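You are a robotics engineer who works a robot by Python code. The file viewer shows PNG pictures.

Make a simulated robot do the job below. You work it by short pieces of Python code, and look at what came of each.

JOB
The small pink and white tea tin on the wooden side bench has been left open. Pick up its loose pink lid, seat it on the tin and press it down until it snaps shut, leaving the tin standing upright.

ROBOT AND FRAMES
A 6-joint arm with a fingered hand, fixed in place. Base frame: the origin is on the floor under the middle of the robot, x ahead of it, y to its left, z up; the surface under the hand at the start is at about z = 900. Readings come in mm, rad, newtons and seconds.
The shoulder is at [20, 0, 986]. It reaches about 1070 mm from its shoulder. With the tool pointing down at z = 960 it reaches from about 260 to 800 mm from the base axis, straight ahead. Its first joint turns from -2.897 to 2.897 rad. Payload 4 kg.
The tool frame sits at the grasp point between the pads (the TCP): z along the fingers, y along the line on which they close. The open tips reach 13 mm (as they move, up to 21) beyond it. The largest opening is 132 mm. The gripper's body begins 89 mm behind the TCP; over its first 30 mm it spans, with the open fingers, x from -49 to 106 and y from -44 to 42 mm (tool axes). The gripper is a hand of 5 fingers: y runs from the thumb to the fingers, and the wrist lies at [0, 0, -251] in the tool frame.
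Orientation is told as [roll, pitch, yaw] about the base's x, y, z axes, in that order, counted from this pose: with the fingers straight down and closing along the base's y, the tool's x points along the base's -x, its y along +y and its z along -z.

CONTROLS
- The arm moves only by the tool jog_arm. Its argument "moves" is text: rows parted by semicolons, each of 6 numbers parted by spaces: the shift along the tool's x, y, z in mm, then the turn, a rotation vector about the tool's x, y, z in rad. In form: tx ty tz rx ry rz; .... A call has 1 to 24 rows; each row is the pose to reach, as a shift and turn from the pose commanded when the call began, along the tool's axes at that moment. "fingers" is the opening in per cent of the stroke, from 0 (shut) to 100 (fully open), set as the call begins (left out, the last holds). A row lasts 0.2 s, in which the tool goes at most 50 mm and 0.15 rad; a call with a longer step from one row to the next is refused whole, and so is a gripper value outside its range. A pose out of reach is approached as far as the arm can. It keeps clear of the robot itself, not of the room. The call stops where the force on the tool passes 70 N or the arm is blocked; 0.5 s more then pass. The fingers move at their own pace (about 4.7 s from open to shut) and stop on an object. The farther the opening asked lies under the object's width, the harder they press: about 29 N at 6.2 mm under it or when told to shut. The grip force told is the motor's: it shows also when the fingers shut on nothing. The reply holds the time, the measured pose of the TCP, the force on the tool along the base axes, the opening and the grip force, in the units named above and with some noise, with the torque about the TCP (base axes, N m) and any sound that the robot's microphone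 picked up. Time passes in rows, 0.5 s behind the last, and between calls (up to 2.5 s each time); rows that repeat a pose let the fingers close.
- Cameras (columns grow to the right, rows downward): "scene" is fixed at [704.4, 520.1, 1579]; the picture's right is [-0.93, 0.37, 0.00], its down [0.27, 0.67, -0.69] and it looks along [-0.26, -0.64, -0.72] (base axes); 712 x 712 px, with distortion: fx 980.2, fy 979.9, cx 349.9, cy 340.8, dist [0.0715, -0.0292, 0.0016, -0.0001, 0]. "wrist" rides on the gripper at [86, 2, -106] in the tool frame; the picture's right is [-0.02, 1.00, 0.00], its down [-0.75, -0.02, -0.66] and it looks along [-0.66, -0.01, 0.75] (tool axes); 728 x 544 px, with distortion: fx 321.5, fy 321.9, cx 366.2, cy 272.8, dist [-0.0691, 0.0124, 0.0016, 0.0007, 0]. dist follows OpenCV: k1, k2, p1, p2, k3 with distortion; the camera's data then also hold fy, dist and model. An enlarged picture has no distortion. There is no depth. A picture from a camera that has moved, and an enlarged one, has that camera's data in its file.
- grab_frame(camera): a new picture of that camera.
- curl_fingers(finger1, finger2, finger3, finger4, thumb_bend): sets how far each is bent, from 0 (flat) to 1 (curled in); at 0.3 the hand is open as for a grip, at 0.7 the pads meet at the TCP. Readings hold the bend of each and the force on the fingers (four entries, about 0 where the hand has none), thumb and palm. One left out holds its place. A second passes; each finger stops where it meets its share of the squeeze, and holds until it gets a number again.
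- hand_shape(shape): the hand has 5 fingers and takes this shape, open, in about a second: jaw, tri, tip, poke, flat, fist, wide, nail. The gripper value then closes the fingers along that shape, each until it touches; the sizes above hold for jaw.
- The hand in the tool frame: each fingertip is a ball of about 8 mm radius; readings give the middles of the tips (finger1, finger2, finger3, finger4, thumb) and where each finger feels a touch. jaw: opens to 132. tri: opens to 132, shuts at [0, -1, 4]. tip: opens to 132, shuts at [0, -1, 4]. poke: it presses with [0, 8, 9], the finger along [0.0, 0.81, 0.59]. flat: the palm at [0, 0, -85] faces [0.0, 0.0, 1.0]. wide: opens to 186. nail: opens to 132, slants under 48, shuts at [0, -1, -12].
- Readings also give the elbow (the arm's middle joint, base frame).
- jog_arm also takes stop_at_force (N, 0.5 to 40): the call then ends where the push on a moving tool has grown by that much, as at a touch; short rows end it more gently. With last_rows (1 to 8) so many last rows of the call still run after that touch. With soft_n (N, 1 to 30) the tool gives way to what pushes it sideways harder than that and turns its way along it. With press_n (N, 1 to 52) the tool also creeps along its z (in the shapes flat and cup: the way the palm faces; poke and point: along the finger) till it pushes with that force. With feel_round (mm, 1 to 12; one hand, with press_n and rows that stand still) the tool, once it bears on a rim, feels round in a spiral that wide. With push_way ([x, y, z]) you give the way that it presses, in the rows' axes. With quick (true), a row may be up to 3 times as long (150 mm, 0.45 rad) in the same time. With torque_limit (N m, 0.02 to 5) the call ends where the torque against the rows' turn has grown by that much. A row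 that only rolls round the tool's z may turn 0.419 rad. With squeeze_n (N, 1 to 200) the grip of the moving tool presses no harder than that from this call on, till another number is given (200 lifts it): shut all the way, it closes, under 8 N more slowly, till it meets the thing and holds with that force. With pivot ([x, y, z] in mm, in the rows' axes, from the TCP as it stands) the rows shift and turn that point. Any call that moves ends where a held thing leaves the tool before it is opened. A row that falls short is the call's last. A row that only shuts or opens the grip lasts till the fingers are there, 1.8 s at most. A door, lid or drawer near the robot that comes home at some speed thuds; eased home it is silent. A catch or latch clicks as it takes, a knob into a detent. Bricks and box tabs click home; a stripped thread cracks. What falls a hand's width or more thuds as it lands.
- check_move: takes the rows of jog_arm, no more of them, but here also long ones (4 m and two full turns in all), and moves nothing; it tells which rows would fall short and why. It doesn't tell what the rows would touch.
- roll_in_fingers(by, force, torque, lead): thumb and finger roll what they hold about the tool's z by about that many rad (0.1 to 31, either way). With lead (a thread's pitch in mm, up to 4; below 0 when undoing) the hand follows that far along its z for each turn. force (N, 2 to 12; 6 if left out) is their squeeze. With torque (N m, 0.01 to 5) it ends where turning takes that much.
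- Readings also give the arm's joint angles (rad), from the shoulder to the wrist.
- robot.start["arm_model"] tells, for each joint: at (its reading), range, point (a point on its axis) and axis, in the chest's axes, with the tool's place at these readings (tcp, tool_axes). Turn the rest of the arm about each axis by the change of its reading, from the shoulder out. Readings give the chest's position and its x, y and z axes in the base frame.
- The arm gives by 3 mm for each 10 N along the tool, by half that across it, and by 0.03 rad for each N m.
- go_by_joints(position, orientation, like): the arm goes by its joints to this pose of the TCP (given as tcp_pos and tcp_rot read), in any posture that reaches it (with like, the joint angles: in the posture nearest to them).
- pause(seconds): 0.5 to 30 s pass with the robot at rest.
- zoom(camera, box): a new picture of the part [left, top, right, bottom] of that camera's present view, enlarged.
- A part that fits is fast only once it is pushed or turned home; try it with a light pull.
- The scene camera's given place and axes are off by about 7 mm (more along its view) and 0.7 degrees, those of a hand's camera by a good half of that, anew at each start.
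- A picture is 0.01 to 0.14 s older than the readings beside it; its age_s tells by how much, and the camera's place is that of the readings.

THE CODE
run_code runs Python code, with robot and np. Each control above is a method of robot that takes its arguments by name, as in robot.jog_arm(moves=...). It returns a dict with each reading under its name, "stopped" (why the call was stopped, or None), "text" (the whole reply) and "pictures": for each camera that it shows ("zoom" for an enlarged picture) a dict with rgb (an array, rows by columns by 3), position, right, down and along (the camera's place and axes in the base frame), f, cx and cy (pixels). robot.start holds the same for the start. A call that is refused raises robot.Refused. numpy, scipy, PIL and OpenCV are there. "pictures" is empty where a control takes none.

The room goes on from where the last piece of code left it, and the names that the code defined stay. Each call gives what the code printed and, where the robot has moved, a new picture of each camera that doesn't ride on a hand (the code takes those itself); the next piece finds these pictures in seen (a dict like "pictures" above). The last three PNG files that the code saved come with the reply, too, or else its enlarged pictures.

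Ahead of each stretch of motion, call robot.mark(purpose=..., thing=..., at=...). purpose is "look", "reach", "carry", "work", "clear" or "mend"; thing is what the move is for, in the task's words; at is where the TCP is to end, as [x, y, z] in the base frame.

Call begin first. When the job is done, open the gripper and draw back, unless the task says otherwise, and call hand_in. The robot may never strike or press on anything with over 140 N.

Request:
begin()

```text
The code runs in /workdir/runs/start0.
t: 0.0
tcp_pos: [541.6, 73.5, 1142.1]
tcp_rot: [0.001, -0.001, 0.001]
wrist_force: [-1.2, -0.6, -0.4]
moment: [0.0, 0.02, 0.04]
width: 131.7
grip_force: 0.1
shape: jaw
bend: [0.3, 0.3, 0.3, 0.3, 0.3]
finger forces: [0.1, 0.1, 0.0, 0.0, 0.0, 0.0]
fingertips: [[35.6, 74.3, 4.6], [11.7, 73.9, 5.4], [-11.4, 73.8, 4.6], [-35.6, 74.2, 4.9], [-0.7, -76.4, 3.2]]
joint angles: [-0.138, 0.288, 0.0, 1.442, -0.002, 1.414, -1.431]
elbow: [184.5, 24.4, 1410.0]
chest position: [0.4, -0.4, 986.5]
chest axes: [[1.0, 0.0, 0.0], [0.0, 1.0, 0.0], [0.0, 0.0, 1.0]]
at 0 s; pictures: scene
```

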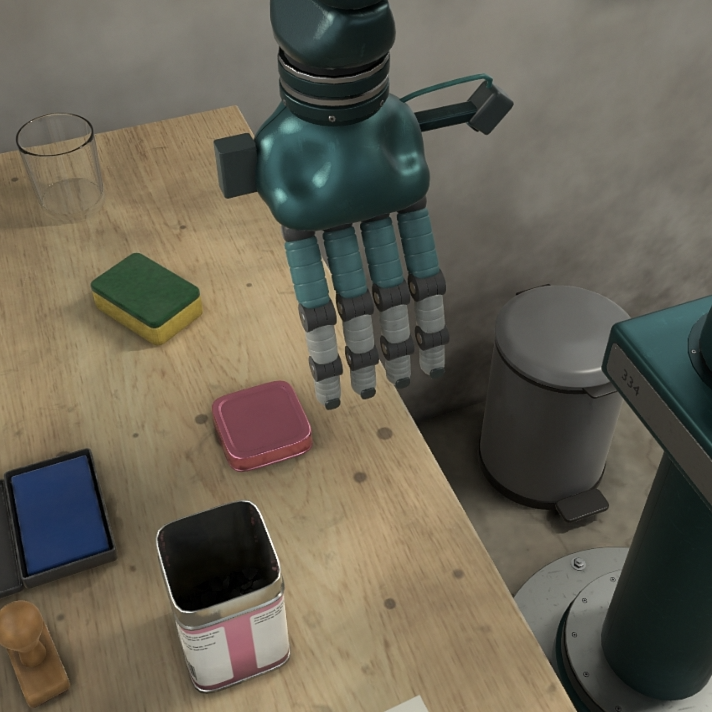

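```python
import numpy as np, cv2
from PIL import Image
print(robot.start.keys())
print(robot.start['text'])
print(robot.start['arm_model'])
p=robot.start['pictures']['scene']
print({k:v for k,v in p.items() if k!='rgb'})
w=robot.grab_frame(camera='wrist')
w0=w['pictures']['wrist']
print({k:v for k,v in w0.items() if k!='rgb'})
Image.fromarray(w0['rgb']).save('w0.png')
z1=robot.zoom(camera='scene',box=[195,360,335,500])['pictures']['zoom']
z2=robot.zoom(camera='scene',box=[115,485,335,705])['pictures']['zoom']
print({k:v for k,v in z1.items() if k!='rgb'})
print({k:v for k,v in z2.items() if k!='rgb'})
Image.fromarray(z1['rgb']).save('z1.png');Image.fromarray(z2['rgb']).save('z2.png')
```

```text
dict_keys(['stopped', 'text', 't', 'tcp_pos', 'tcp_rot', 'wrist_force', 'moment', 'width', 'grip_force', 'shape', 'bend', 'finger forces', 'fingertips', 'joint angles', 'elbow', 'chest position', 'chest axes', 'pictures', 'arm_model'])
t: 0.0
tcp_pos: [541.6, 73.5, 1142.1]
tcp_rot: [0.001, -0.001, 0.001]
wrist_force: [-1.2, -0.6, -0.4]
moment: [0.0, 0.02, 0.04]
width: 131.7
grip_force: 0.1
shape: jaw
bend: [0.3, 0.3, 0.3, 0.3, 0.3]
finger forces: [0.1, 0.1, 0.0, 0.0, 0.0, 0.0]
fingertips: [[35.6, 74.3, 4.6], [11.7, 73.9, 5.4], [-11.4, 73.8, 4.6], [-35.6, 74.2, 4.9], [-0.7, -76.4, 3.2]]
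joint angles: [-0.138, 0.288, 0.0, 1.442, -0.002, 1.414, -1.431]
elbow: [184.5, 24.4, 1410.0]
chest position: [0.4, -0.4, 986.5]
chest axes: [[1.0, 0.0, 0.0], [0.0, 1.0, 0.0], [0.0, 0.0, 1.0]]
{'at': [-0.13823, 0.2878, 0.0, 1.44094, -0.00227, 1.41319, -1.43047], 'range': [[-2.86234, 2.86234], [-1.46608, 2.05949], [0.0, 0.0], [0.03491, 2.56563], [-1.46608, 1.46608], [-2.00713, 2.00713], [-3.00197, 3.00197]], 'point': [[20.0, 0.0, -176.1], [20.0, 0.0, 0.0], [58.4, 5.3, 130.8], [186.2, 23.1, 424.6], [459.7, 61.2, 421.4], [541.9, 72.8, 408.2], [541.9, 72.8, 338.2]], 'axis': [[0.0, 0.0, -1.0], [-0.1378, 0.9905, 0.0], [0.0, 0.0, 0.0], [-0.1378, 0.9905, 0.0], [-0.1559, -0.0217, -0.9875], [-0.14, 0.9902, 0.0004], [-0.0004, 0.0003, -1.0]], 'slides': [False, False, False, False, False, False, False], 'tcp': [541.8, 72.9, 156.8], 'tool_axes': [[-1.0, -0.0001, 0.0004], [-0.0001, 1.0, 0.0003], [-0.0004, 0.0003, -1.0]]}
{'position': array([ 704.4,  520.1, 1579. ]), 'right': array([-0.9298,  0.368 ,  0.    ]), 'down': array([ 0.2652,  0.6701, -0.6933]), 'along': array([-0.2551, -0.6446, -0.7207]), 'f': 980.2, 'cx': 349.9, 'cy': 340.8, 'fy': 979.9, 'dist': array([ 0.0715, -0.0292,  0.0016, -0.0001,  0.    ]), 'model': 'radial', 'age_s': 0.093}
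{'position': array([ 457.4,   73.9, 1247.1]), 'right': array([2.170e-02, 9.998e-01, 5.000e-04]), 'down': array([ 0.7536, -0.0168,  0.6572]), 'along': array([ 0.657 , -0.0139, -0.7537]), 'f': 321.5, 'cx': 366.2, 'cy': 272.8, 'fy': 321.9, 'dist': array([-0.0691,  0.0124,  0.0016,  0.0007,  0.    ]), 'model': 'radial', 'age_s': 0.041}
{'position': array([ 704.4,  520.1, 1579. ]), 'right': array([-0.9298,  0.368 ,  0.    ]), 'down': array([ 0.2652,  0.6701, -0.6933]), 'along': array([-0.2551, -0.6446, -0.7207]), 'f': 4994.9, 'cx': 787.7, 'cy': -97.6, 'age_s': 0.093}
{'position': array([ 704.4,  520.1, 1579. ]), 'right': array([-0.9298,  0.368 ,  0.    ]), 'down': array([ 0.2652,  0.6701, -0.6933]), 'along': array([-0.2551, -0.6446, -0.7207]), 'f': 3190.0, 'cx': 759.8, 'cy': -463.8, 'age_s': 0.093}
at 0 s; pictures: w0.png, z1.png, z2.png
```

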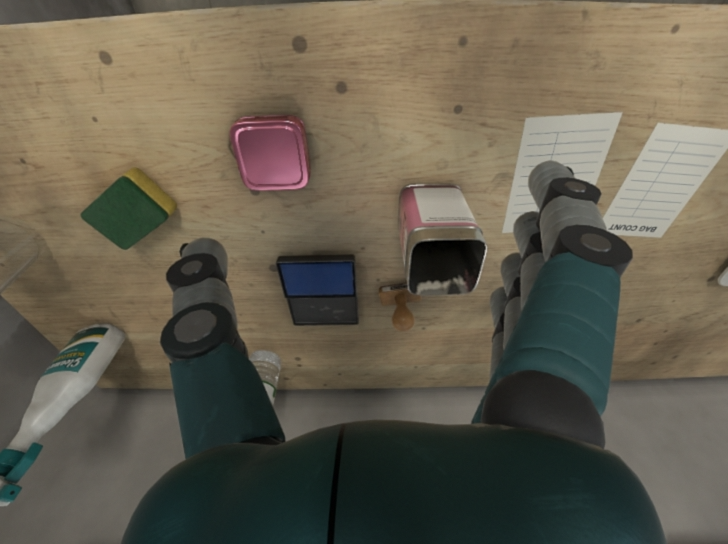

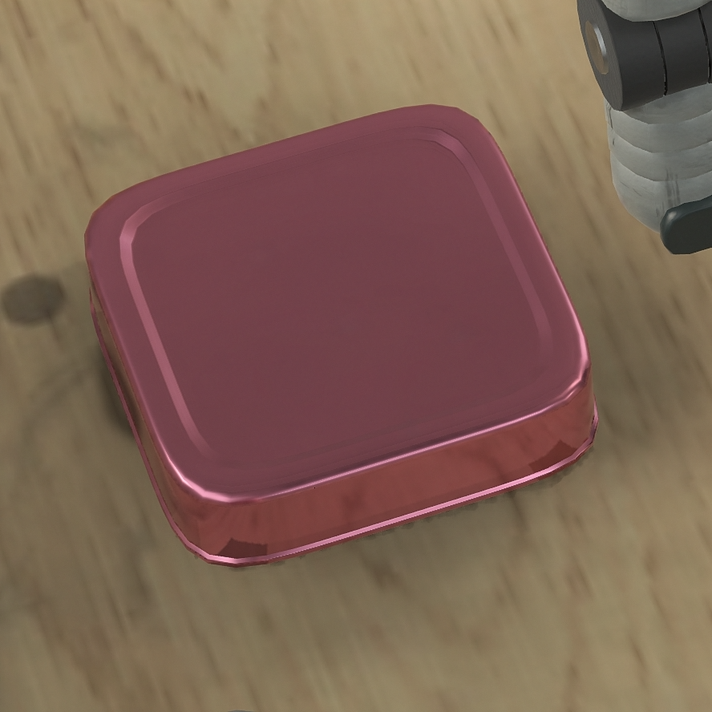

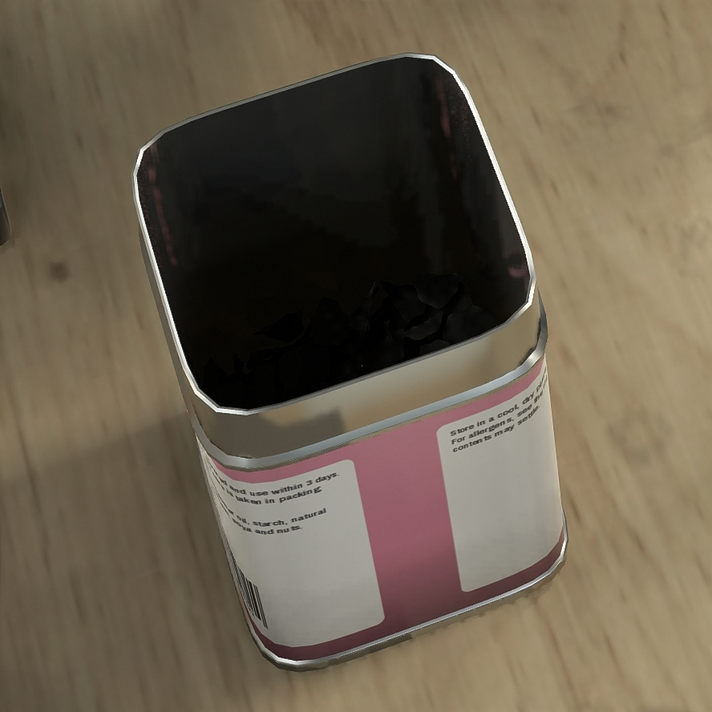

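```python
wz1=robot.zoom(camera='wrist',box=[210,95,330,215])['pictures']['zoom']
wz2=robot.zoom(camera='wrist',box=[375,170,510,305])['pictures']['zoom']
for z in (wz1,wz2): print({k:v for k,v in z.items() if k!='rgb'}, z['rgb'].shape)
Image.fromarray(wz1['rgb']).save('wz1.png');Image.fromarray(wz2['rgb']).save('wz2.png')
s0=robot.start['pictures']['scene']
```

```text
{'position': array([ 457.4,   73.9, 1247.1]), 'right': array([2.170e-02, 9.998e-01, 5.000e-04]), 'down': array([ 0.7536, -0.0168,  0.6572]), 'along': array([ 0.657 , -0.0139, -0.7537]), 'f': 1373.1, 'cx': 789.0, 'cy': 790.5, 'age_s': 0.041} (543, 728, 3)
{'position': array([ 457.4,   73.9, 1247.1]), 'right': array([2.170e-02, 9.998e-01, 5.000e-04]), 'down': array([ 0.7536, -0.0168,  0.6572]), 'along': array([ 0.657 , -0.0139, -0.7537]), 'f': 1268.7, 'cx': 56.7, 'cy': 414.3, 'age_s': 0.041} (543, 728, 3)
at 0 s; pictures: wz1.png, wz2.png
```

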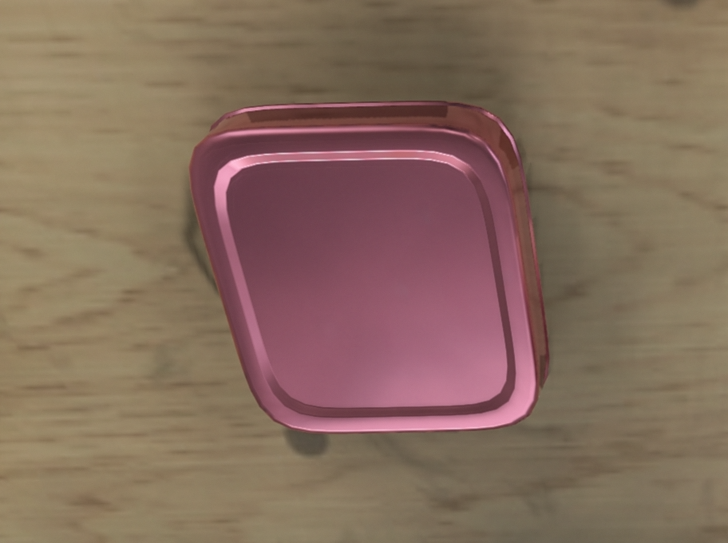

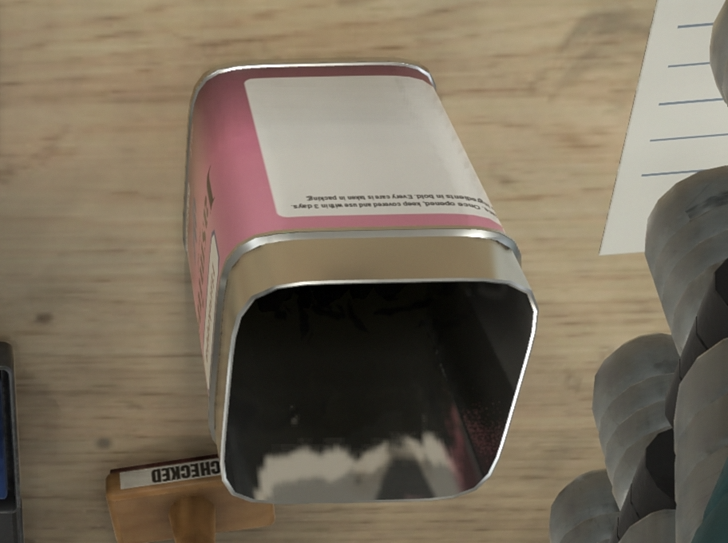

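```python
from scipy.optimize import least_squares
from scipy.spatial.transform import Rotation as Rot
def Rcam(c): 
    R=np.array([c['right'],c['down'],c['along']],float)
    u,s,vt=np.linalg.svd(R); return u@vt
def Kof(c): return np.array([[c['f'],0,c['cx']],[0,c.get('fy',c['f']),c['cy']],[0,0,1.]])
def proj(c,P):
    P=np.atleast_2d(P).astype(float)
    X=(P-c['position'])@Rcam(c).T
    d=np.array(c.get('dist',np.zeros(5)),float)
    return cv2.projectPoints(X.reshape(-1,1,3),np.zeros(3),np.zeros(3),Kof(c),d)[0].reshape(-1,2)
def ray(c,uv):
    uv=np.atleast_2d(uv).astype(float)
    d=np.array(c.get('dist',np.zeros(5)),float)
    n=cv2.undistortPoints(uv.reshape(-1,1,2),Kof(c),d).reshape(-1,2)
    v=np.c_[n,np.ones(len(n))]@Rcam(c)
    return v/np.linalg.norm(v,axis=1,keepdims=True)
def onz(c,uv,z):
    v=ray(c,uv); t=(z-c['position'][2])/v[:,2]
    return c['position']+v*t[:,None]
def tri(obs):
    A=np.zeros((3,3));b=np.zeros(3)
    for c,uv in obs:
        v=ray(c,uv)[0];M=np.eye(3)-np.outer(v,v);A+=M;b+=M@c['position']
    P=np.linalg.solve(A,b)
    return P,[np.linalg.norm(np.cross(P-c['position'],ray(c,uv)[0])) for c,uv in obs]
np.set_printoptions(precision=2,suppress=True,linewidth=150)
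def blob(c,uv,r=9):
    g=cv2.cvtColor(c['rgb'],cv2.COLOR_RGB2GRAY).astype(float)
    u,v=int(round(uv[0])),int(round(uv[1]))
    p=cv2.GaussianBlur(g,(0,0),0.8)[v-r:v+r+1,u-r:u+r+1]
    bg=np.median(np.r_[p[0],p[-1],p[:,0],p[:,-1]]); lo=p[r-2:r+3,r-2:r+3].min()
    wt=np.clip((bg-p)/(bg-lo)-0.35,0,0.3)
    n,lab=cv2.connectedComponents((wt>0).astype(np.uint8)); wt=wt*(lab==lab[r,r])
    yy,xx=np.mgrid[-r:r+1,-r:r+1]
    return np.array([u+(wt*xx).sum()/wt.sum(),v+(wt*yy).sum()/wt.sum()])
kn=[((385,433),(299,44),13),((360,477),(341,87),11),((390,603),(458,109),9),((458,573),(462,41),9),((248,285),(95,119),6)]
knots=[]
for a,b,r in kn:
    a=blob(s0,a,r);b=blob(w0,b,r);knots.append((a,b))
    print(a,b,tri([(s0,a),(w0,b)]),onz(s0,a,900),onz(w0,b,900))
print('lid',tri([(z1,(335,295)),(wz1,(368,288))]))
print('tin',tri([(z2,(335,228)),(wz2,(378,395))]))
```

```text
[384.07 433.01] [298.97  44.1 ] (array([478.85,  14.84, 888.08]), [np.float64(7.23087831216119), np.float64(7.230878312161166)]) [[477.53  28.61 900.  ]] [[483.74  12.46 900.  ]]
[359.49 476.65] [340.84  87.18] (array([517.23,  51.55, 888.81]), [np.float64(7.053174387455904), np.float64(7.053174387455671)]) [[515.23  64.18 900.  ]] [[520.9   48.04 900.  ]]
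[389.72 603.44] [457.8  108.79] (array([540.14, 171.41, 887.08]), [np.float64(6.613789088614473), np.float64(6.613789088614501)]) [[537.87 181.64 900.  ]] [[542.62 164.57 900.  ]]
[457.56 573.57] [462.51  41.18] (array([479.69, 167.23, 885.46]), [np.float64(6.592899561992729), np.float64(6.592899561992746)]) [[478.63 177.55 900.  ]] [[484.32 160.38 900.  ]]
[248.54 284.58] [ 94.31 119.01] (array([ 533.09, -202.33,  905.56]), [np.float64(6.736840526562791), np.float64(6.736840526562846)]) [[ 530.63 -198.94  900.  ]] [[ 537.54 -215.25  900.  ]]
lid (array([578.7 , -26.51, 910.65]), [np.float64(7.232779468659508), np.float64(7.2327794686594515)])
tin (array([ 659.23,  153.21, 1004.03]), [np.float64(5.599485940287097), np.float64(5.599485940287204)])
at 0 s; pictures: none, as the robot has not moved
```

```python
def ortho(c,z,x0=400,x1=850,y0=-300,y1=350,s=1.5):
    xs=np.arange(x0,x1,1/s);ys=np.arange(y0,y1,1/s)
    X,Y=np.meshgrid(xs,ys,indexing='ij')
    P=np.c_[X.ravel(),Y.ravel(),np.full(X.size,z)]
    Xc=(P-c['position'])@Rcam(c).T
    x=Xc[:,0]/Xc[:,2];y=Xc[:,1]/Xc[:,2]
    k1,k2,p1,p2,k3=c.get('dist',np.zeros(5))
    r2=x*x+y*y;rad=1+k1*r2+k2*r2*r2
    xd=x*rad+2*p1*x*y+p2*(r2+2*x*x);yd=y*rad+p1*(r2+2*y*y)+2*p2*x*y
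    u=c['f']*xd+c['cx'];v=c.get('fy',c['f'])*yd+c['cy']
    u[Xc[:,2]<=1]=-10
    return cv2.remap(c['rgb'],u.reshape(X.shape).astype(np.float32),v.reshape(X.shape).astype(np.float32),cv2.INTER_CUBIC)
Image.fromarray(ortho(s0,888)).save('o1.png');Image.fromarray(ortho(w0,888)).save('o2.png')
```

```text
at 0 s; pictures: o1.png, o2.png
```

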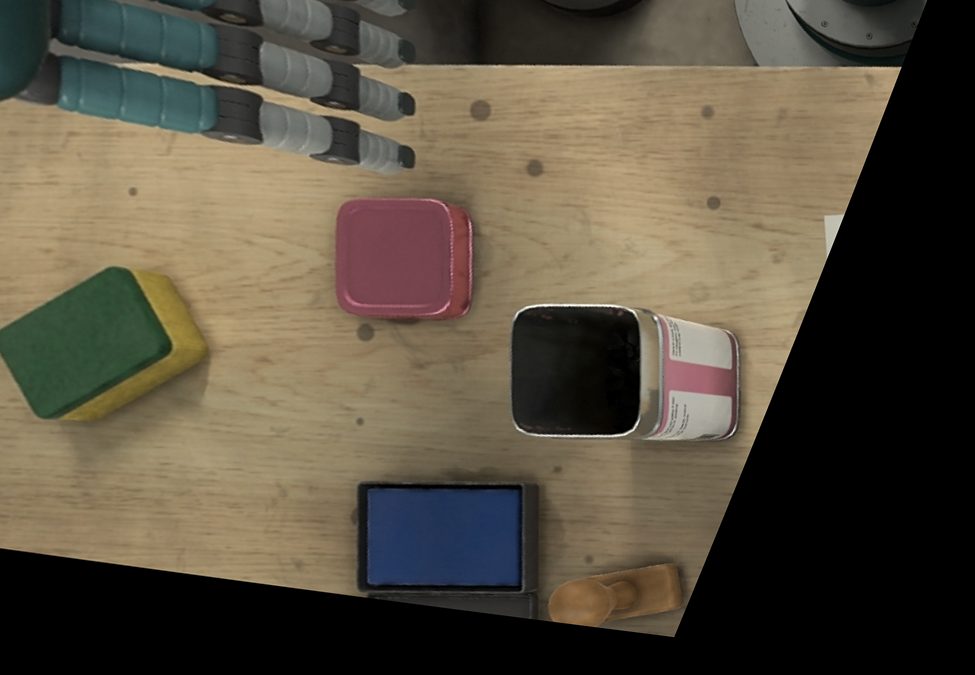

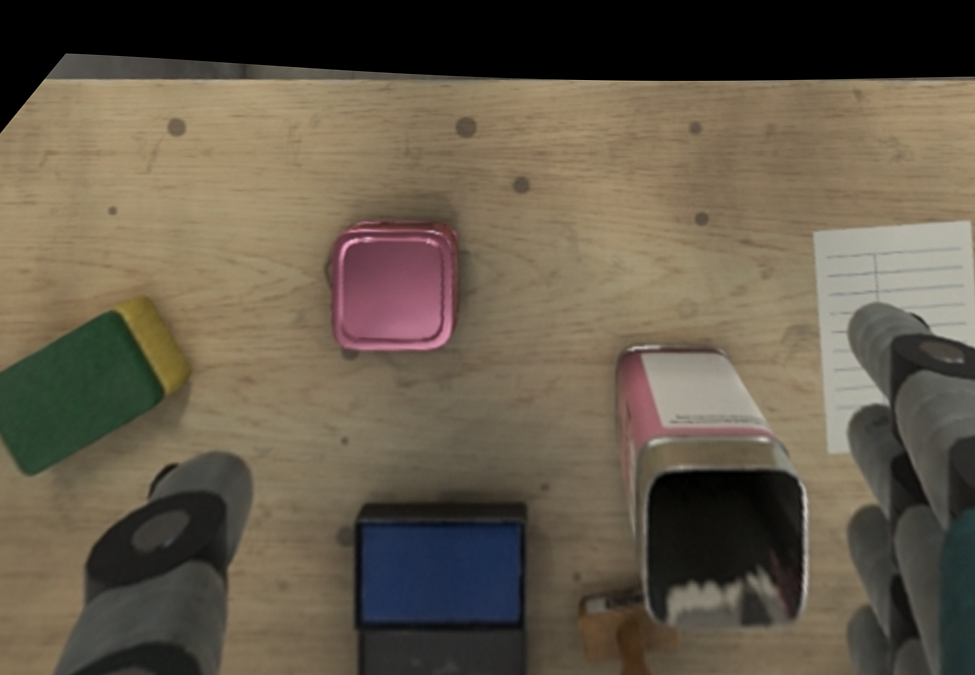

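```python
R0=np.diag([-1.,1,-1])
def Rtool(rot): return Rot.from_euler('xyz',rot).as_matrix()@R0
def tool2base(r,p): return np.array(r['tcp_pos'])+np.atleast_2d(p)@Rtool(r['tcp_rot']).T
zf=robot.zoom(camera='scene',box=[290,270,460,440]); print(zf['text']); zf0=zf['pictures']['zoom']
zh0=robot.zoom(camera='scene',box=[200,0,530,330])['pictures']['zoom']
wf0=robot.zoom(camera='wrist',box=[440,140,640,340])['pictures']['zoom']
wt0=robot.zoom(camera='wrist',box=[140,220,270,350])['pictures']['zoom']
tipsn=np.array([[35.4,74,5],[11.8,74,5],[-11.8,74,5],[-35.4,74,5],[0,-76,3]])
def drawtips(c,T,name,rad=8):
    im=c['rgb'].copy()
    for P in T:
        v=P-c['position'];d=np.linalg.norm(v);v/=d
        a=np.cross(v,[0,0,1.]);a/=np.linalg.norm(a);b=np.cross(v,a)
        th=np.linspace(0,2*np.pi,60)
        q=proj(c,P+rad*(np.outer(np.cos(th),a)+np.outer(np.sin(th),b)))
        cv2.polylines(im,[(q*16).astype(np.int32)],True,(255,0,0),1,cv2.LINE_AA,4)
    Image.fromarray(im).save(name)
T=tool2base(robot.start,tipsn)
drawtips(zf0,T,'a.png');drawtips(wf0,T,'b.png');drawtips(wt0,T,'c.png')
```

```text
4.19 times; it has an f, cx and cy of its own
at 0 s; pictures: a.png, b.png, c.png
```

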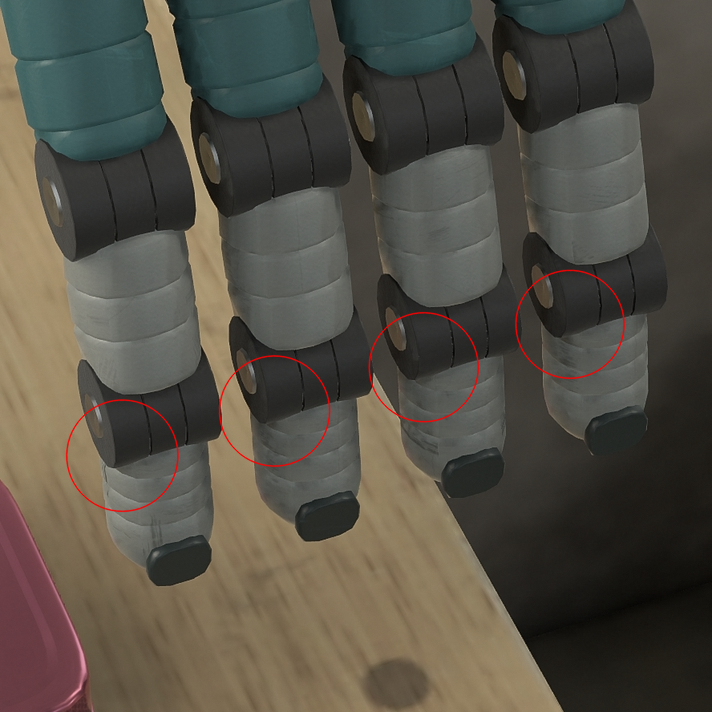

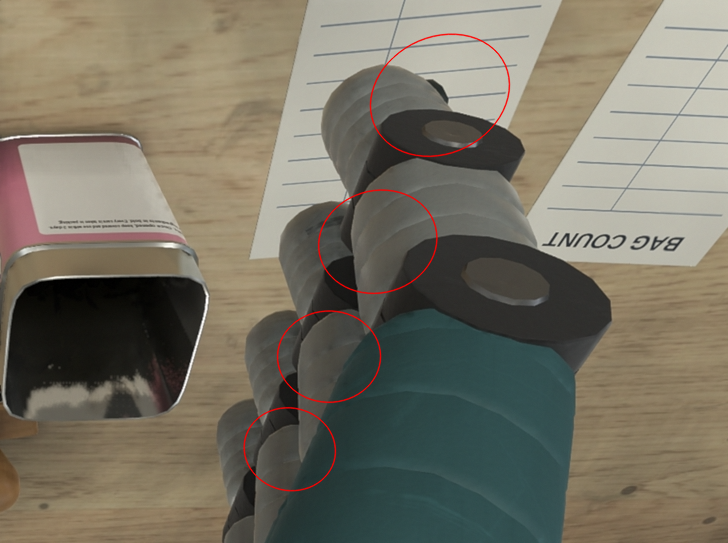

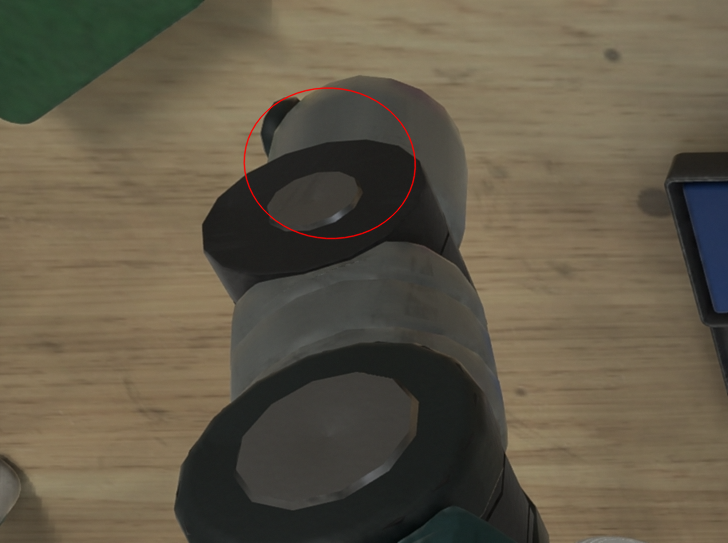

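```python
def corr(c,p):
    # p: rotvec(3, camera axes), shift(3, camera axes)
    R=Rcam(c);R2=Rot.from_rotvec(p[:3]).as_matrix()@R
    d=dict(c);d['position']=c['position']+R.T@p[3:6];d['right'],d['down'],d['along']=R2
    return d
def o2w(u,v,z=888): return np.array([400+v/1.5,-300+u/1.5,z])
extra=[((360,421),(344,441),5),((557,469),(545,486),5),((589,559),(577,576),4)]
knots=knots[:5]
for a,b,r in extra:
    a=proj(s0,o2w(*a))[0];b=proj(w0,o2w(*b))[0]
    knots.append((a,b))
knots.append((proj(s0,o2w(824,215.5))[0],proj(w0,o2w(813.5,231))[0]))
tipobs=[(zf0,'s',0,(596,387)),(zf0,'s',1,(453,430)),(zf0,'s',2,(308,474)),(zf0,'s',3,(160,520)),
        (wf0,'w',0,(385,124)),(wf0,'w',1,(335,251)),(wf0,'w',2,(293,354)),(wf0,'w',3,(260,440)),(wt0,'w',4,(370,152))]
def res(x):
    ps,pw,zt=x[:6],x[6:12],x[12]
    r=[ps[:3]/0.008,ps[3:]/np.array([5,5,10]),pw[:3]/0.005,pw[3:]/np.array([3,3,6]),[(zt-900)/8]]
    cs,cw=corr(s0,ps),corr(w0,pw)
    for a,b in knots: r.append((onz(cs,a,zt)-onz(cw,b,zt))[0,:2]/0.6)
    for c,k,i,uv in tipobs:
        cc=corr(c,ps if k=='s' else pw);d=(T[i]-cc['position'])@cc['along']
        r.append((proj(cc,T[i])[0]-uv)*d/c['f']/0.8)
    return np.concatenate(r)
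sol=least_squares(res,np.r_[np.zeros(12),895]);x=sol.x
print(np.degrees(x[:3]),x[3:6],np.degrees(x[6:9]),x[9:12],x[12]);print(sol.fun)
ps,pw=x[:6],x[6:12]
print('lid',tri([(corr(z1,ps),(335,295)),(corr(wz1,pw),(368,288))]))
print('tin',tri([(corr(z2,ps),(335,228)),(corr(wz2,pw),(378,395))]))
```

```text
[-0.37  0.67  0.02] [ 2.25 -5.53 -4.45] [ 0.21 -0.12  0.01] [  0.58  -0.12 -10.5 ] 898.3783224310678
[-0.8   1.46  0.04  0.45 -1.11 -0.44  0.75 -0.41  0.05  0.19 -0.04 -1.75 -0.2   0.04 -0.3  -0.05 -0.28  0.07  0.24 -0.08  0.14 -0.32 -0.09 -1.11
  0.81  0.74 -0.43  0.68  0.3  -0.02 -0.42  0.84  0.02  0.37  0.01 -0.25 -0.04 -0.84 -0.29  0.11 -1.41 -0.19 -0.51 -0.02  0.07 -0.2   0.2   0.38
  1.59]
lid (array([579.68, -31.91, 915.25]), [np.float64(0.3653901071188527), np.float64(0.36539010711880265)])
tin (array([ 659.09,  151.59, 1012.23]), [np.float64(0.1833124388814674), np.float64(0.18331243888157706)])
at 0 s; pictures: none, as the robot has not moved
```

```python
def rsq(h,r,n=8,m=10):
    pts=[]
    for k in range(4):
        a0=k*np.pi/2;Rk=np.array([[np.cos(a0),-np.sin(a0)],[np.sin(a0),np.cos(a0)]])
        for t in np.linspace(-(h-r),h-r,m,endpoint=False): pts.append(Rk@[h,t])
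        for a in np.linspace(0,np.pi/2,n,endpoint=False): pts.append(Rk@[h-r+r*np.cos(a),h-r+r*np.sin(a)])
    return np.array(pts)
def gridded(c,z,cx,cy,h=50,s=6):
    im=ortho(c,z,cx-h,cx+h,cy-h,cy+h,s).copy()
    for k in range(-h,h+1,10):
        q=int((k+h)*s)
        for j in range(-h,h+1,10): cv2.drawMarker(im,(q,int((j+h)*s)),(0,255,0),cv2.MARKER_CROSS,7,1)
    return im
Image.fromarray(np.hstack([gridded(corr(z1,ps),915,580,-32),gridded(corr(wz1,pw),915,580,-32)])).save('a.png')
Image.fromarray(np.hstack([gridded(corr(z2,ps),1012,659,152),gridded(corr(wz2,pw),1012,659,152)])).save('b.png')
```

```text
at 0 s; pictures: a.png, b.png
```

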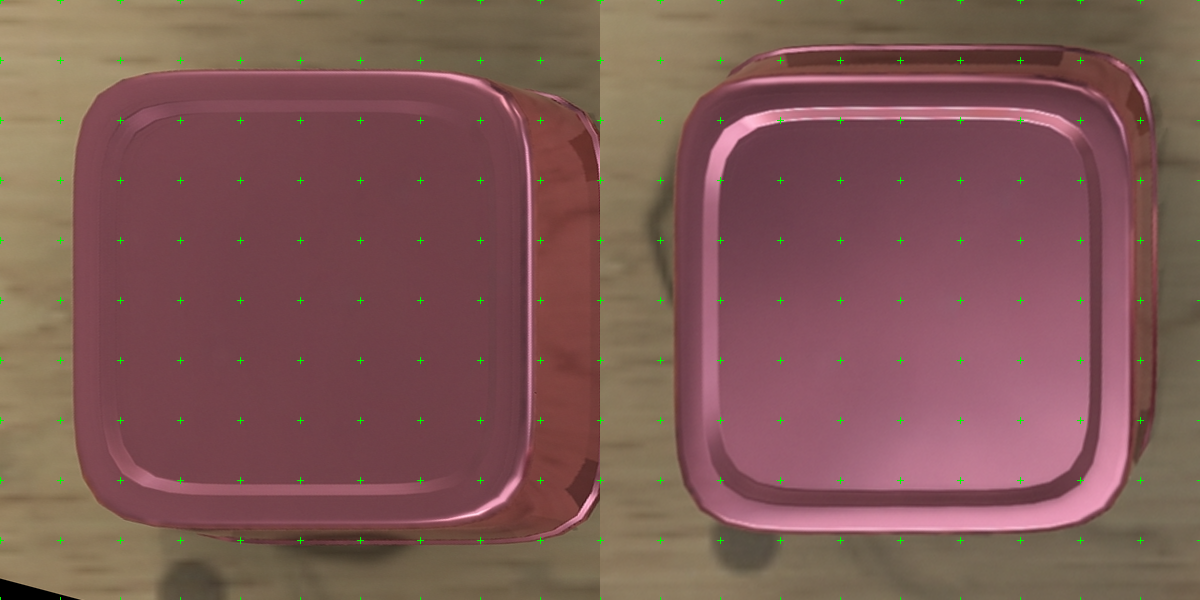

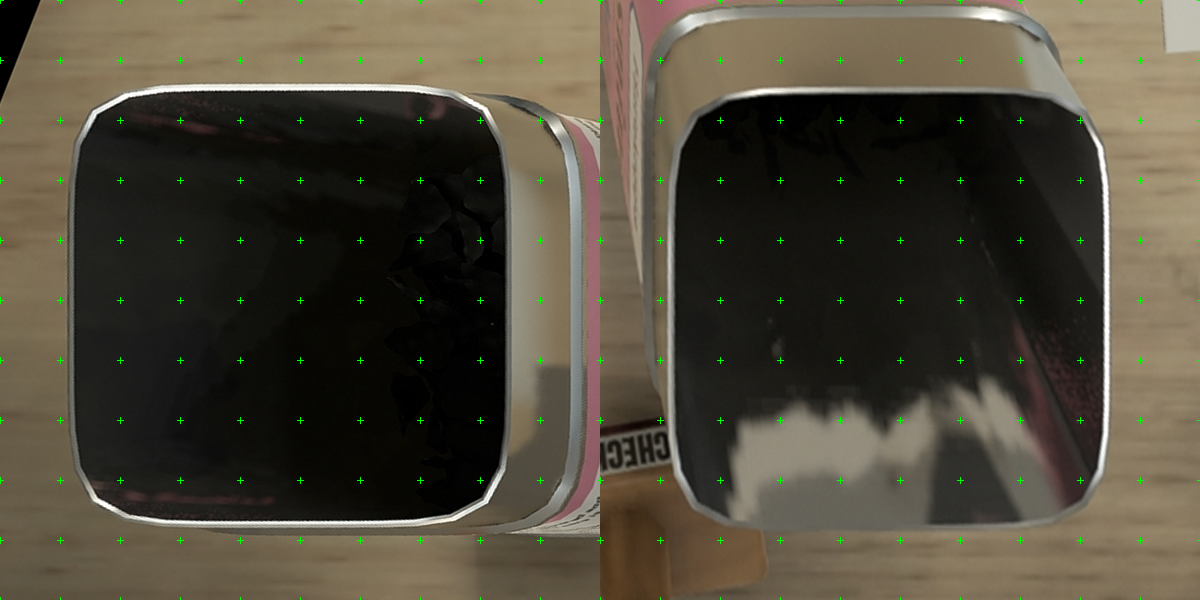

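```python
cmd=np.array([541.7,73.2,1142.4]);cmdR=R0.copy()
log=[]
def rows_for(pts,Rs=None):
    out=[]
    for i,p in enumerate(pts):
        t=cmdR.T@(np.array(p)-cmd)
        rv=np.zeros(3) if Rs is None else Rot.from_matrix(cmdR.T@Rs[i]).as_rotvec()
        out.append(' '.join('%.3f'%v for v in t)+' '+' '.join('%.5f'%v for v in rv))
    return '; '.join(out)
def go(pts,Rs=None,**kw):
    global cmd,cmdR
    r=robot.jog_arm(moves=rows_for(pts,Rs),**kw)
    cmd=np.array(pts[-1],float)
    if Rs is not None: cmdR=Rs[-1]
    log.append(r);print(r['text']);return r
def ease(n): 
    t=np.arange(1,n+1)/n;return t*t*(3-2*t)
tgt=np.array([580.,-30.6,965.])
n=10;t=np.arange(1,n+1)/n
sxy=ease(8).tolist()+[1,1];sz=ease(n)
pts=[np.r_[cmd[:2]+(tgt-cmd)[:2]*a,cmd[2]+(tgt-cmd)[2]*b] for a,b in zip(sxy,sz)]
print(robot.check_move(moves=rows_for(pts))['text'])
robot.mark(purpose='reach',thing='pink lid',at=[580,-31,921])
r1=go(pts,fingers=78)
g=robot.grab_frame(camera='wrist');w1=g['pictures']['wrist'];print(g['text'],w1['position'],w1['along'],w1['right'])
s1=robot.grab_frame(camera='scene')['pictures']['scene']
Image.fromarray(w1['rgb']).save('w1.png')
```

```text
every row is in reach
fingertips at the last pose, as now bent (base frame): [[545.0, 43.0, 960.0], [568.0, 43.0, 960.0], [592.0, 43.0, 960.0], [615.0, 43.0, 960.0], [580.0, -107.0, 962.0]]
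t: 2.4
tcp_pos: [580.4, -29.2, 965.2]
tcp_rot: [0.001, -0.001, 0.001]
wrist_force: [-0.3, 1.0, 0.0]
moment: [0.02, 0.03, 0.03]
width: 101.9
grip_force: 0.1
shape: jaw
bend: [0.39, 0.39, 0.39, 0.39, 0.4]
finger forces: [0.1, 0.0, 0.0, 0.0, 0.0, 0.0]
fingertips: [[35.2, 58.3, 5.6], [12.9, 59.1, 6.1], [-12.2, 59.3, 6.0], [-35.6, 58.1, 5.1], [0.0, -62.1, 3.0]]
joint angles: [0.054, 0.461, 0.0, 1.677, 0.0, 1.005, -1.625]
elbow: [257.1, -10.9, 1375.3]
joints allow a turn about the tool's z of: [4.538, -1.396]
chest position: [0.4, -0.4, 986.5]
chest axes: [[1.0, 0.0, 0.0], [0.0, 1.0, 0.0], [0.0, 0.0, 1.0]]
taken [ 497.3  -27.8 1071.7] [ 0.66 -0.01 -0.75] [ 0.02  1.   -0.  ]
at 2 s; pictures: scene, w1.png
```

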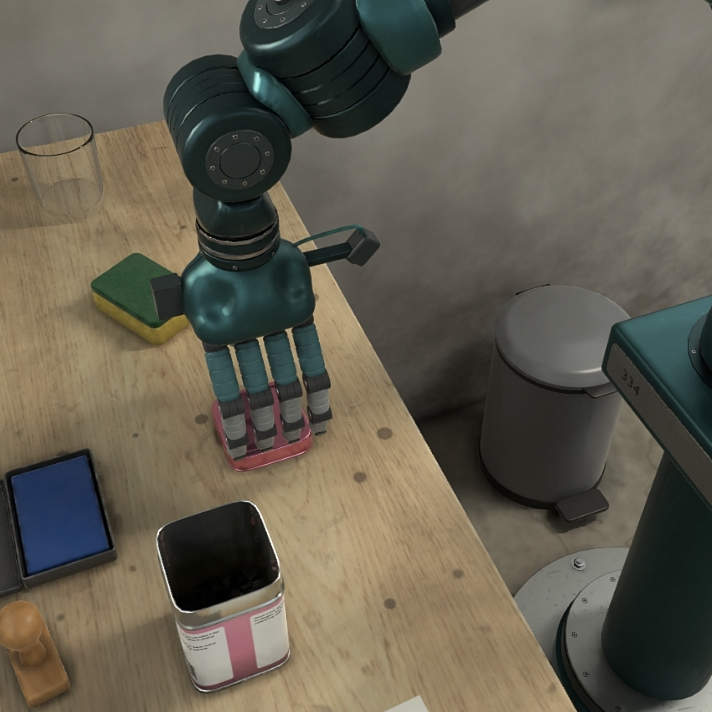

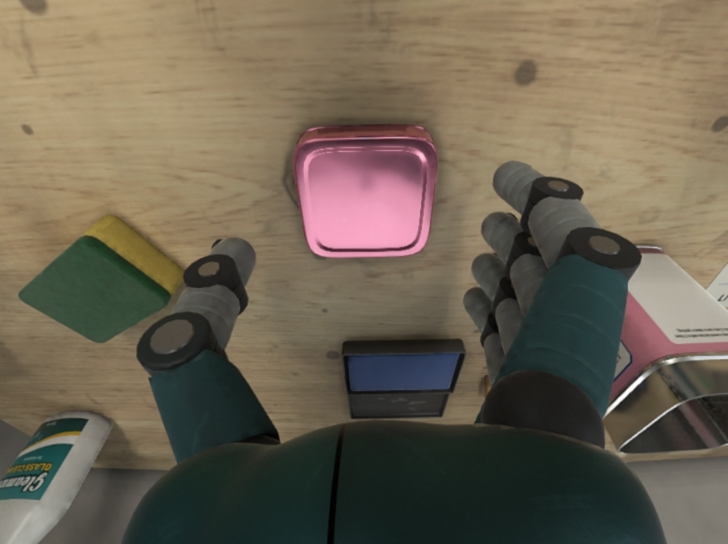

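```python
print(g.keys())
for i in range(5):
    gg=robot.grab_frame(camera='wrist');c=gg['pictures']['wrist']
    print(c['position'],c['along'].tolist(),c['right'].tolist(),gg.get('tcp_pos'))
print(w0['along'].tolist(),w0['right'].tolist())
wz3=robot.zoom(camera='wrist',box=[270,110,460,270])['pictures']['zoom']
wf1=robot.zoom(camera='wrist',box=[420,140,620,340])['pictures']['zoom']
wt1=robot.zoom(camera='wrist',box=[160,220,290,350])['pictures']['zoom']
zf1=robot.zoom(camera='scene',box=[195,345,345,495])['pictures']['zoom']
zh1=robot.zoom(camera='scene',box=[135,170,395,430])['pictures']['zoom']
tips1=np.array([[35.4,58.7,5.7],[11.8,58.7,5.7],[-11.8,58.7,5.7],[-35.4,58.7,5.7],[0,-61.5,3]])
T1=tool2base(r1,tips1)
drawtips(corr(zf1,ps),T1,'a.png');drawtips(corr(wf1,pw),T1,'b.png')
Image.fromarray(np.hstack([gridded(corr(wz1,pw),915,580,-32),gridded(corr(wz3,pw),915,580,-32)])).save('c.png')
```

```text
dict_keys(['stopped', 'text', 'taken', 'pictures'])
[ 497.3  -27.8 1071.7] [0.6582, -0.0145, -0.7528] [0.0205, 0.9998, -0.0013] None
[ 497.3  -27.8 1071.7] [0.6582, -0.0145, -0.7528] [0.0205, 0.9998, -0.0013] None
[ 497.3  -27.8 1071.7] [0.6582, -0.0145, -0.7528] [0.0205, 0.9998, -0.0013] None
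[ 497.3  -27.8 1071.7] [0.6582, -0.0145, -0.7528] [0.0205, 0.9998, -0.0013] None
[ 497.3  -27.8 1071.7] [0.6582, -0.0145, -0.7528] [0.0205, 0.9998, -0.0013] None
[0.657, -0.0139, -0.7537] [0.0217, 0.9998, 0.0005]
at 2 s; pictures: a.png, b.png, c.png
```

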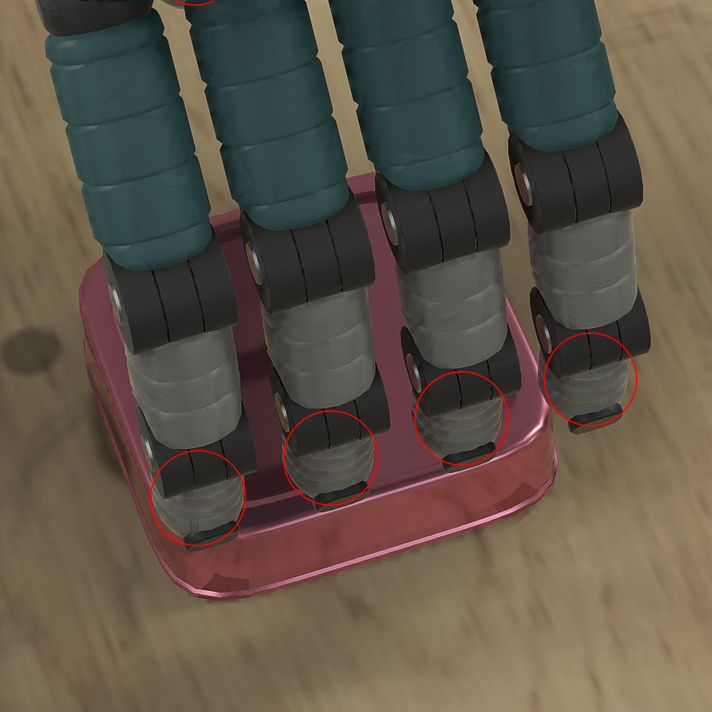

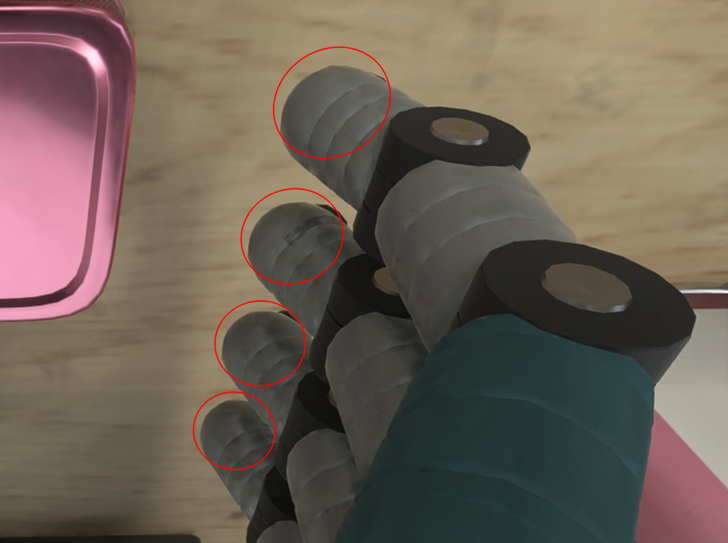

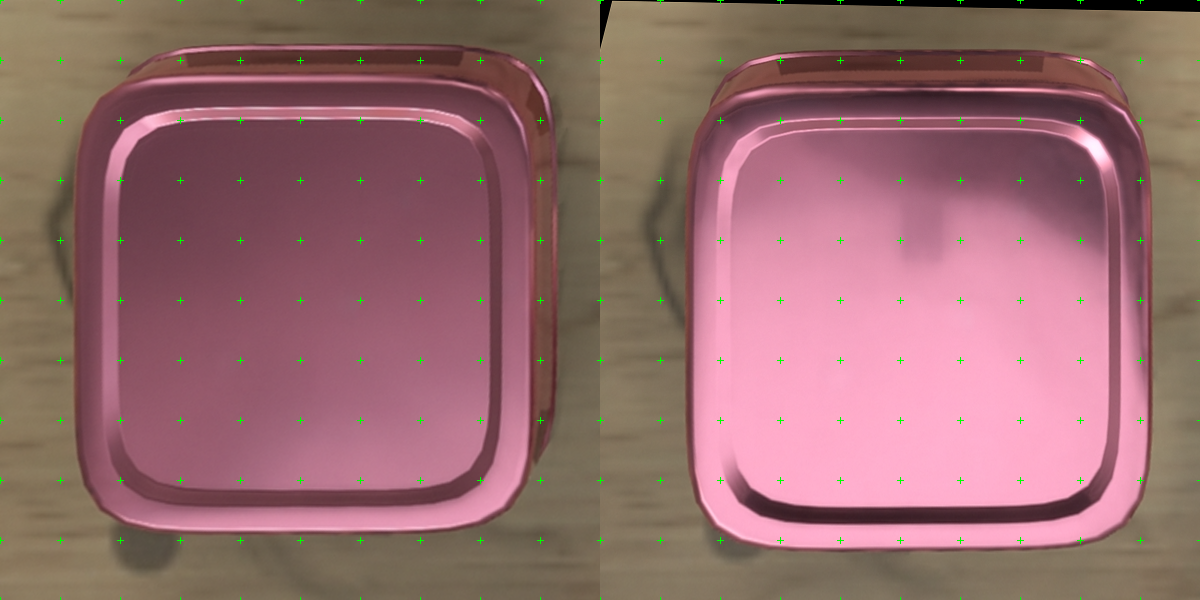

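```python
def hp(im):
    g=cv2.cvtColor(im,cv2.COLOR_RGB2GRAY).astype(np.float32)
    return cv2.GaussianBlur(g,(0,0),1.3)-cv2.GaussianBlur(g,(0,0),9)
def woodmask(im):
    h=cv2.cvtColor(cv2.GaussianBlur(im,(0,0),1.5),cv2.COLOR_RGB2HSV)
    return ((h[...,0]>=13)&(h[...,0]<=26)&(h[...,1]>38)&(h[...,1]<125)&(h[...,2]>55))
def match(ca,cb,pa,pb,z,h=22,sr=9,step=24,thr=0.72):
    A=ortho(corr(ca,pa),z);B=ortho(corr(cb,pb),z);ma,mb=woodmask(A),woodmask(B);a,b=hp(A),hp(B);out=[]
    for v in range(h+sr+5,a.shape[0]-h-sr-5,step):
        for u in range(h+sr+5,a.shape[1]-h-sr-5,step):
            H=h+sr
            if not(ma[v-H:v+H,u-H:u+H].all() and mb[v-H-4:v+H+4,u-H-4:u+H+4].all()): continue
            m=cv2.matchTemplate(b[v-H:v+H+1,u-H:u+H+1],a[v-h:v+h+1,u-h:u+h+1],cv2.TM_CCOEFF_NORMED)
            j,i=np.unravel_index(m.argmax(),m.shape)
            if m.max()<thr or i in(0,2*sr) or j in(0,2*sr): continue
            cu=m[j,i-1]-2*m[j,i]+m[j,i+1];cv_=m[j-1,i]-2*m[j,i]+m[j+1,i]
            if cu>-0.015: continue
            du=i-sr+0.5*(m[j,i-1]-m[j,i+1])/cu;dv=j-sr+0.5*(m[j-1,i]-m[j+1,i])/cv_
            out.append((proj(corr(ca,pa),o2w(u,v,z))[0],proj(corr(cb,pb),o2w(u+du,v+dv,z))[0]))
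    return np.array(out)
M={('s0','w0'):match(s0,w0,ps,pw,898.4),('s0','w1'):match(s0,w1,ps,pw,898.4),('w0','w1'):match(w0,w1,pw,pw,898.4)}
print({k:len(v) for k,v in M.items()})
off=np.array([-83.7,1.2,105.8])
tcps={'w0':np.array([541.5,73.1,1142.1]),'w1':np.array([580.4,-29.7,965.2])}
raw={'w0':w0,'w1':w1}
tipobs2=[('w0',c,k,tipsn[i],uv) for c,k,i,uv in tipobs]+[('w1',zf1,'s',tips1[i],uv) for i,uv in enumerate([(588,379),(459,417),(329,457),(199,497)])]+[('w1',wf1,'w',tips1[i],uv) for i,uv in enumerate([(335,117),(296,246),(264,351),(237,435)])]
def cam(name,x,c=None):
    if name[0]=='s': return corr(s0 if c is None else c,x[:6])
    k=list(tcps).index(name);d=x[13+6*k:19+6*k]
    c=dict(raw[name] if c is None else c);c['position']=tcps[name]+off+d[3:]
    return corr(corr(c,np.r_[d[:3],0,0,0]),x[6:12])
def res(x):
    ps,pw,zt=x[:6],x[6:12],x[12]
    r=[ps[:3]/0.008,ps[3:]/np.array([5,5,10]),pw[:3]/0.005,pw[3:]/np.array([3,3,6]),[(zt-900)/8]]
    for k in range(len(tcps)): r+= [x[13+6*k:16+6*k]/0.001,x[16+6*k:19+6*k]/0.6]
    for (a,b),m in M.items(): r.append(((onz(cam(a,x),m[:,0],zt)-onz(cam(b,x),m[:,1],zt))[:,:2]/np.array([0.4,0.6])).ravel())
    for nm,c,k,tp,uv in tipobs2:
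        j=list(tcps).index(nm);P=tcps[nm]+x[16+6*j:19+6*j]+R0@tp
        cc=cam('s' if k=='s' else nm,x,c);d=(P-cc['position'])@cc['along']
        r.append((proj(cc,P)[0]-uv)*d/c['f']/0.8)
    return np.concatenate(r)
sol=least_squares(res,np.r_[ps,pw,898,np.zeros(12)],loss='soft_l1',f_scale=2,x_scale='jac');X=sol.x
sd=np.sqrt(np.diag(np.linalg.inv(sol.jac.T@sol.jac)))
print(np.degrees(X[:3]),X[3:6],np.degrees(X[6:9]),X[9:12],X[12],sd[12]);print(X[13:]);print(sol.fun[-34:],np.std(sol.fun))
print('lid',tri([(cam('s',X,z1),(335,295)),(cam('w0',X,wz1),(368,288))]))
Image.fromarray(np.hstack([gridded(cam('s',X,z1),916,580,-32),gridded(cam('w0',X,wz1),916,580,-32),gridded(cam('w1',X,wz3),916,580,-32)])).save('a.png')
Image.fromarray(np.hstack([gridded(cam('s',X,z2),1012,659,152),gridded(cam('w0',X,wz2),1012,659,152)])).save('b.png')
```

```text
{('s0', 'w0'): 188, ('s0', 'w1'): 65, ('w0', 'w1'): 81}
[-0.21  0.59  0.02] [ 1.34 -7.57 -3.24] [ 0.16 -0.32 -0.18] [ -0.83  -0.8  -10.07] 899.3281120238432 0.7389405849901962
[ 0.   -0.    0.    0.01  0.12  0.1  -0.   -0.   -0.    0.03 -0.07 -0.16]
[ 0.88  0.2   0.37  0.21 -0.3   0.2  -0.93 -0.03  0.07 -1.78 -0.27 -0.93 -0.14 -0.4  -0.36 -0.32  0.1   1.57 -0.23 -0.49 -0.25 -0.25 -0.45 -0.32
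 -1.05 -0.26  0.48 -0.72  0.27 -0.12  0.25  0.08  0.44  0.79] 0.2776005690361844
lid (array([579.48, -30.92, 915.8 ]), [np.float64(0.37993738143685885), np.float64(0.37993738143678385)])
at 2 s; pictures: a.png, b.png
```

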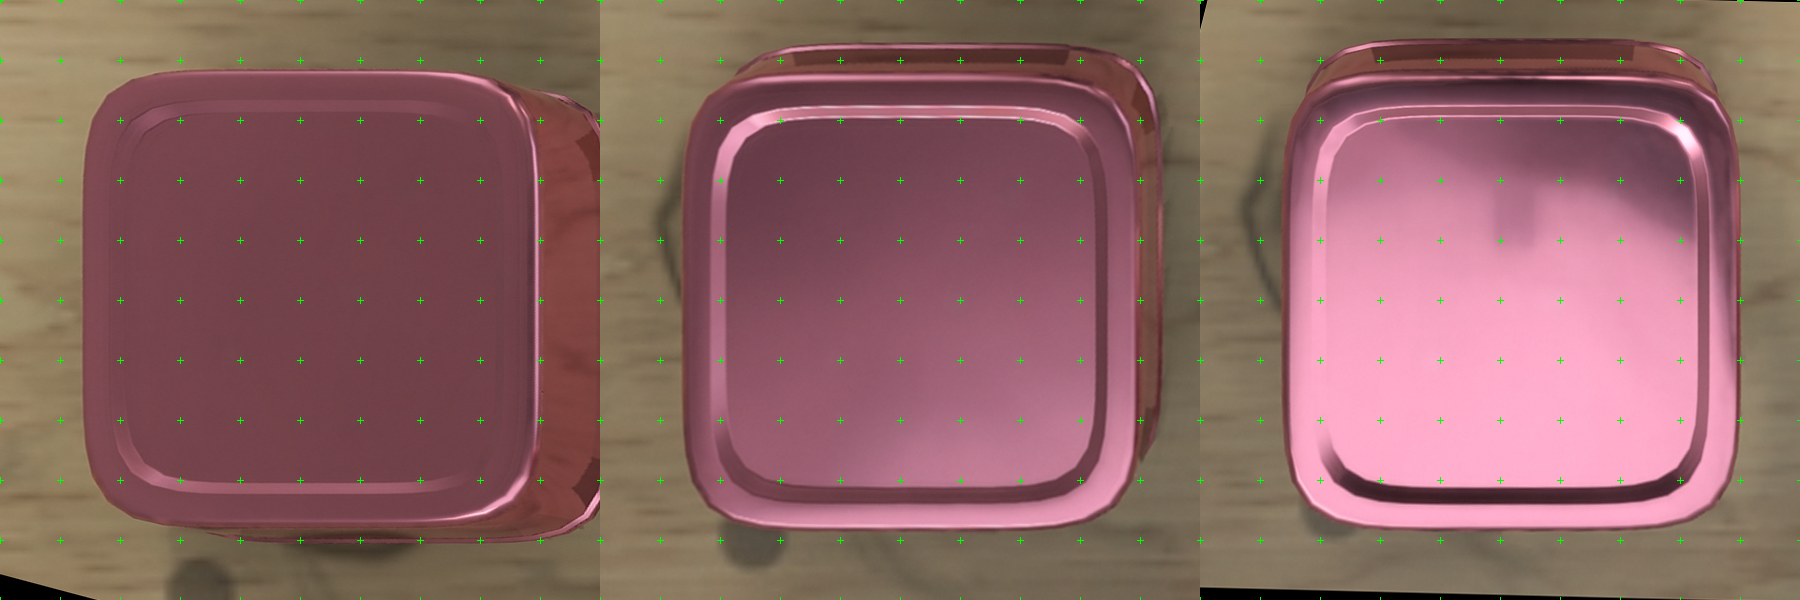

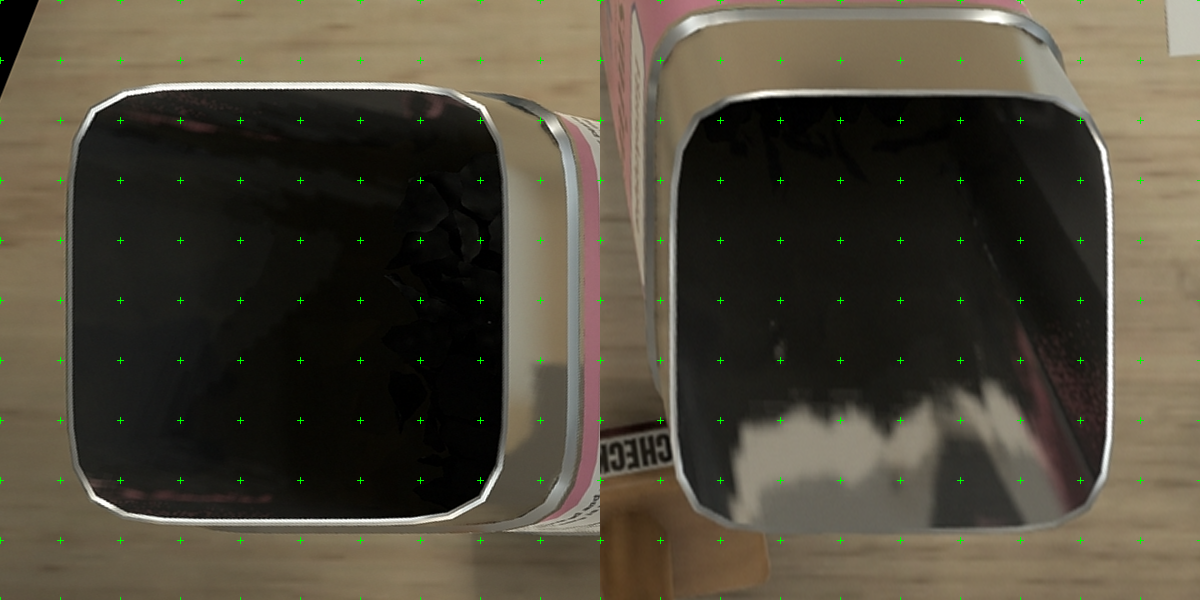

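```python
robot.mark(purpose='reach',thing='pink lid',at=[580,-29,914.3])
zs=[961,956,951,946,941,936,931,926,922,919,917,915.7,914.8,914.2]
pts=[np.r_[cmd[:2]+(np.array([579.7,-29.7])-cmd[:2])*min(1,(i+1)/5),z] for i,z in enumerate(zs)]
r2=go(pts,fingers=68,stop_at_force=4)
w2=robot.grab_frame(camera='wrist')['pictures']['wrist'];print(w2['position'])
Image.fromarray(w2['rgb']).save('w2.png')
zf2=robot.zoom(camera='scene',box=[185,345,345,505])['pictures']['zoom'];Image.fromarray(zf2['rgb']).save('a.png')
```

```text
t: 5.5
tcp_pos: [581.3, -30.6, 913.7]
tcp_rot: [0.003, -0.001, 0.001]
wrist_force: [-0.3, 0.1, 1.3]
moment: [0.03, -0.02, -0.02]
width: 89.0
grip_force: 0.2
shape: jaw
bend: [0.43, 0.43, 0.43, 0.43, 0.44]
finger forces: [0.2, 0.1, 0.2, 0.2, 0.1, 0.0]
fingertips: [[35.1, 53.3, 6.3], [12.2, 52.3, 6.0], [-11.9, 53.0, 5.7], [-34.9, 53.1, 5.6], [0.0, -54.0, 4.3]]
joint angles: [0.054, 0.515, 0.0, 1.744, -0.002, 0.883, -1.625]
elbow: [278.2, -15.6, 1359.8]
joints allow a turn about the tool's z of: [4.538, -1.396]
chest position: [0.4, -0.4, 986.5]
chest axes: [[1.0, 0.0, 0.0], [0.0, 1.0, 0.0], [0.0, 0.0, 1.0]]
[ 496.8  -27.7 1020.2]
at 6 s; pictures: scene, w2.png, a.png
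```

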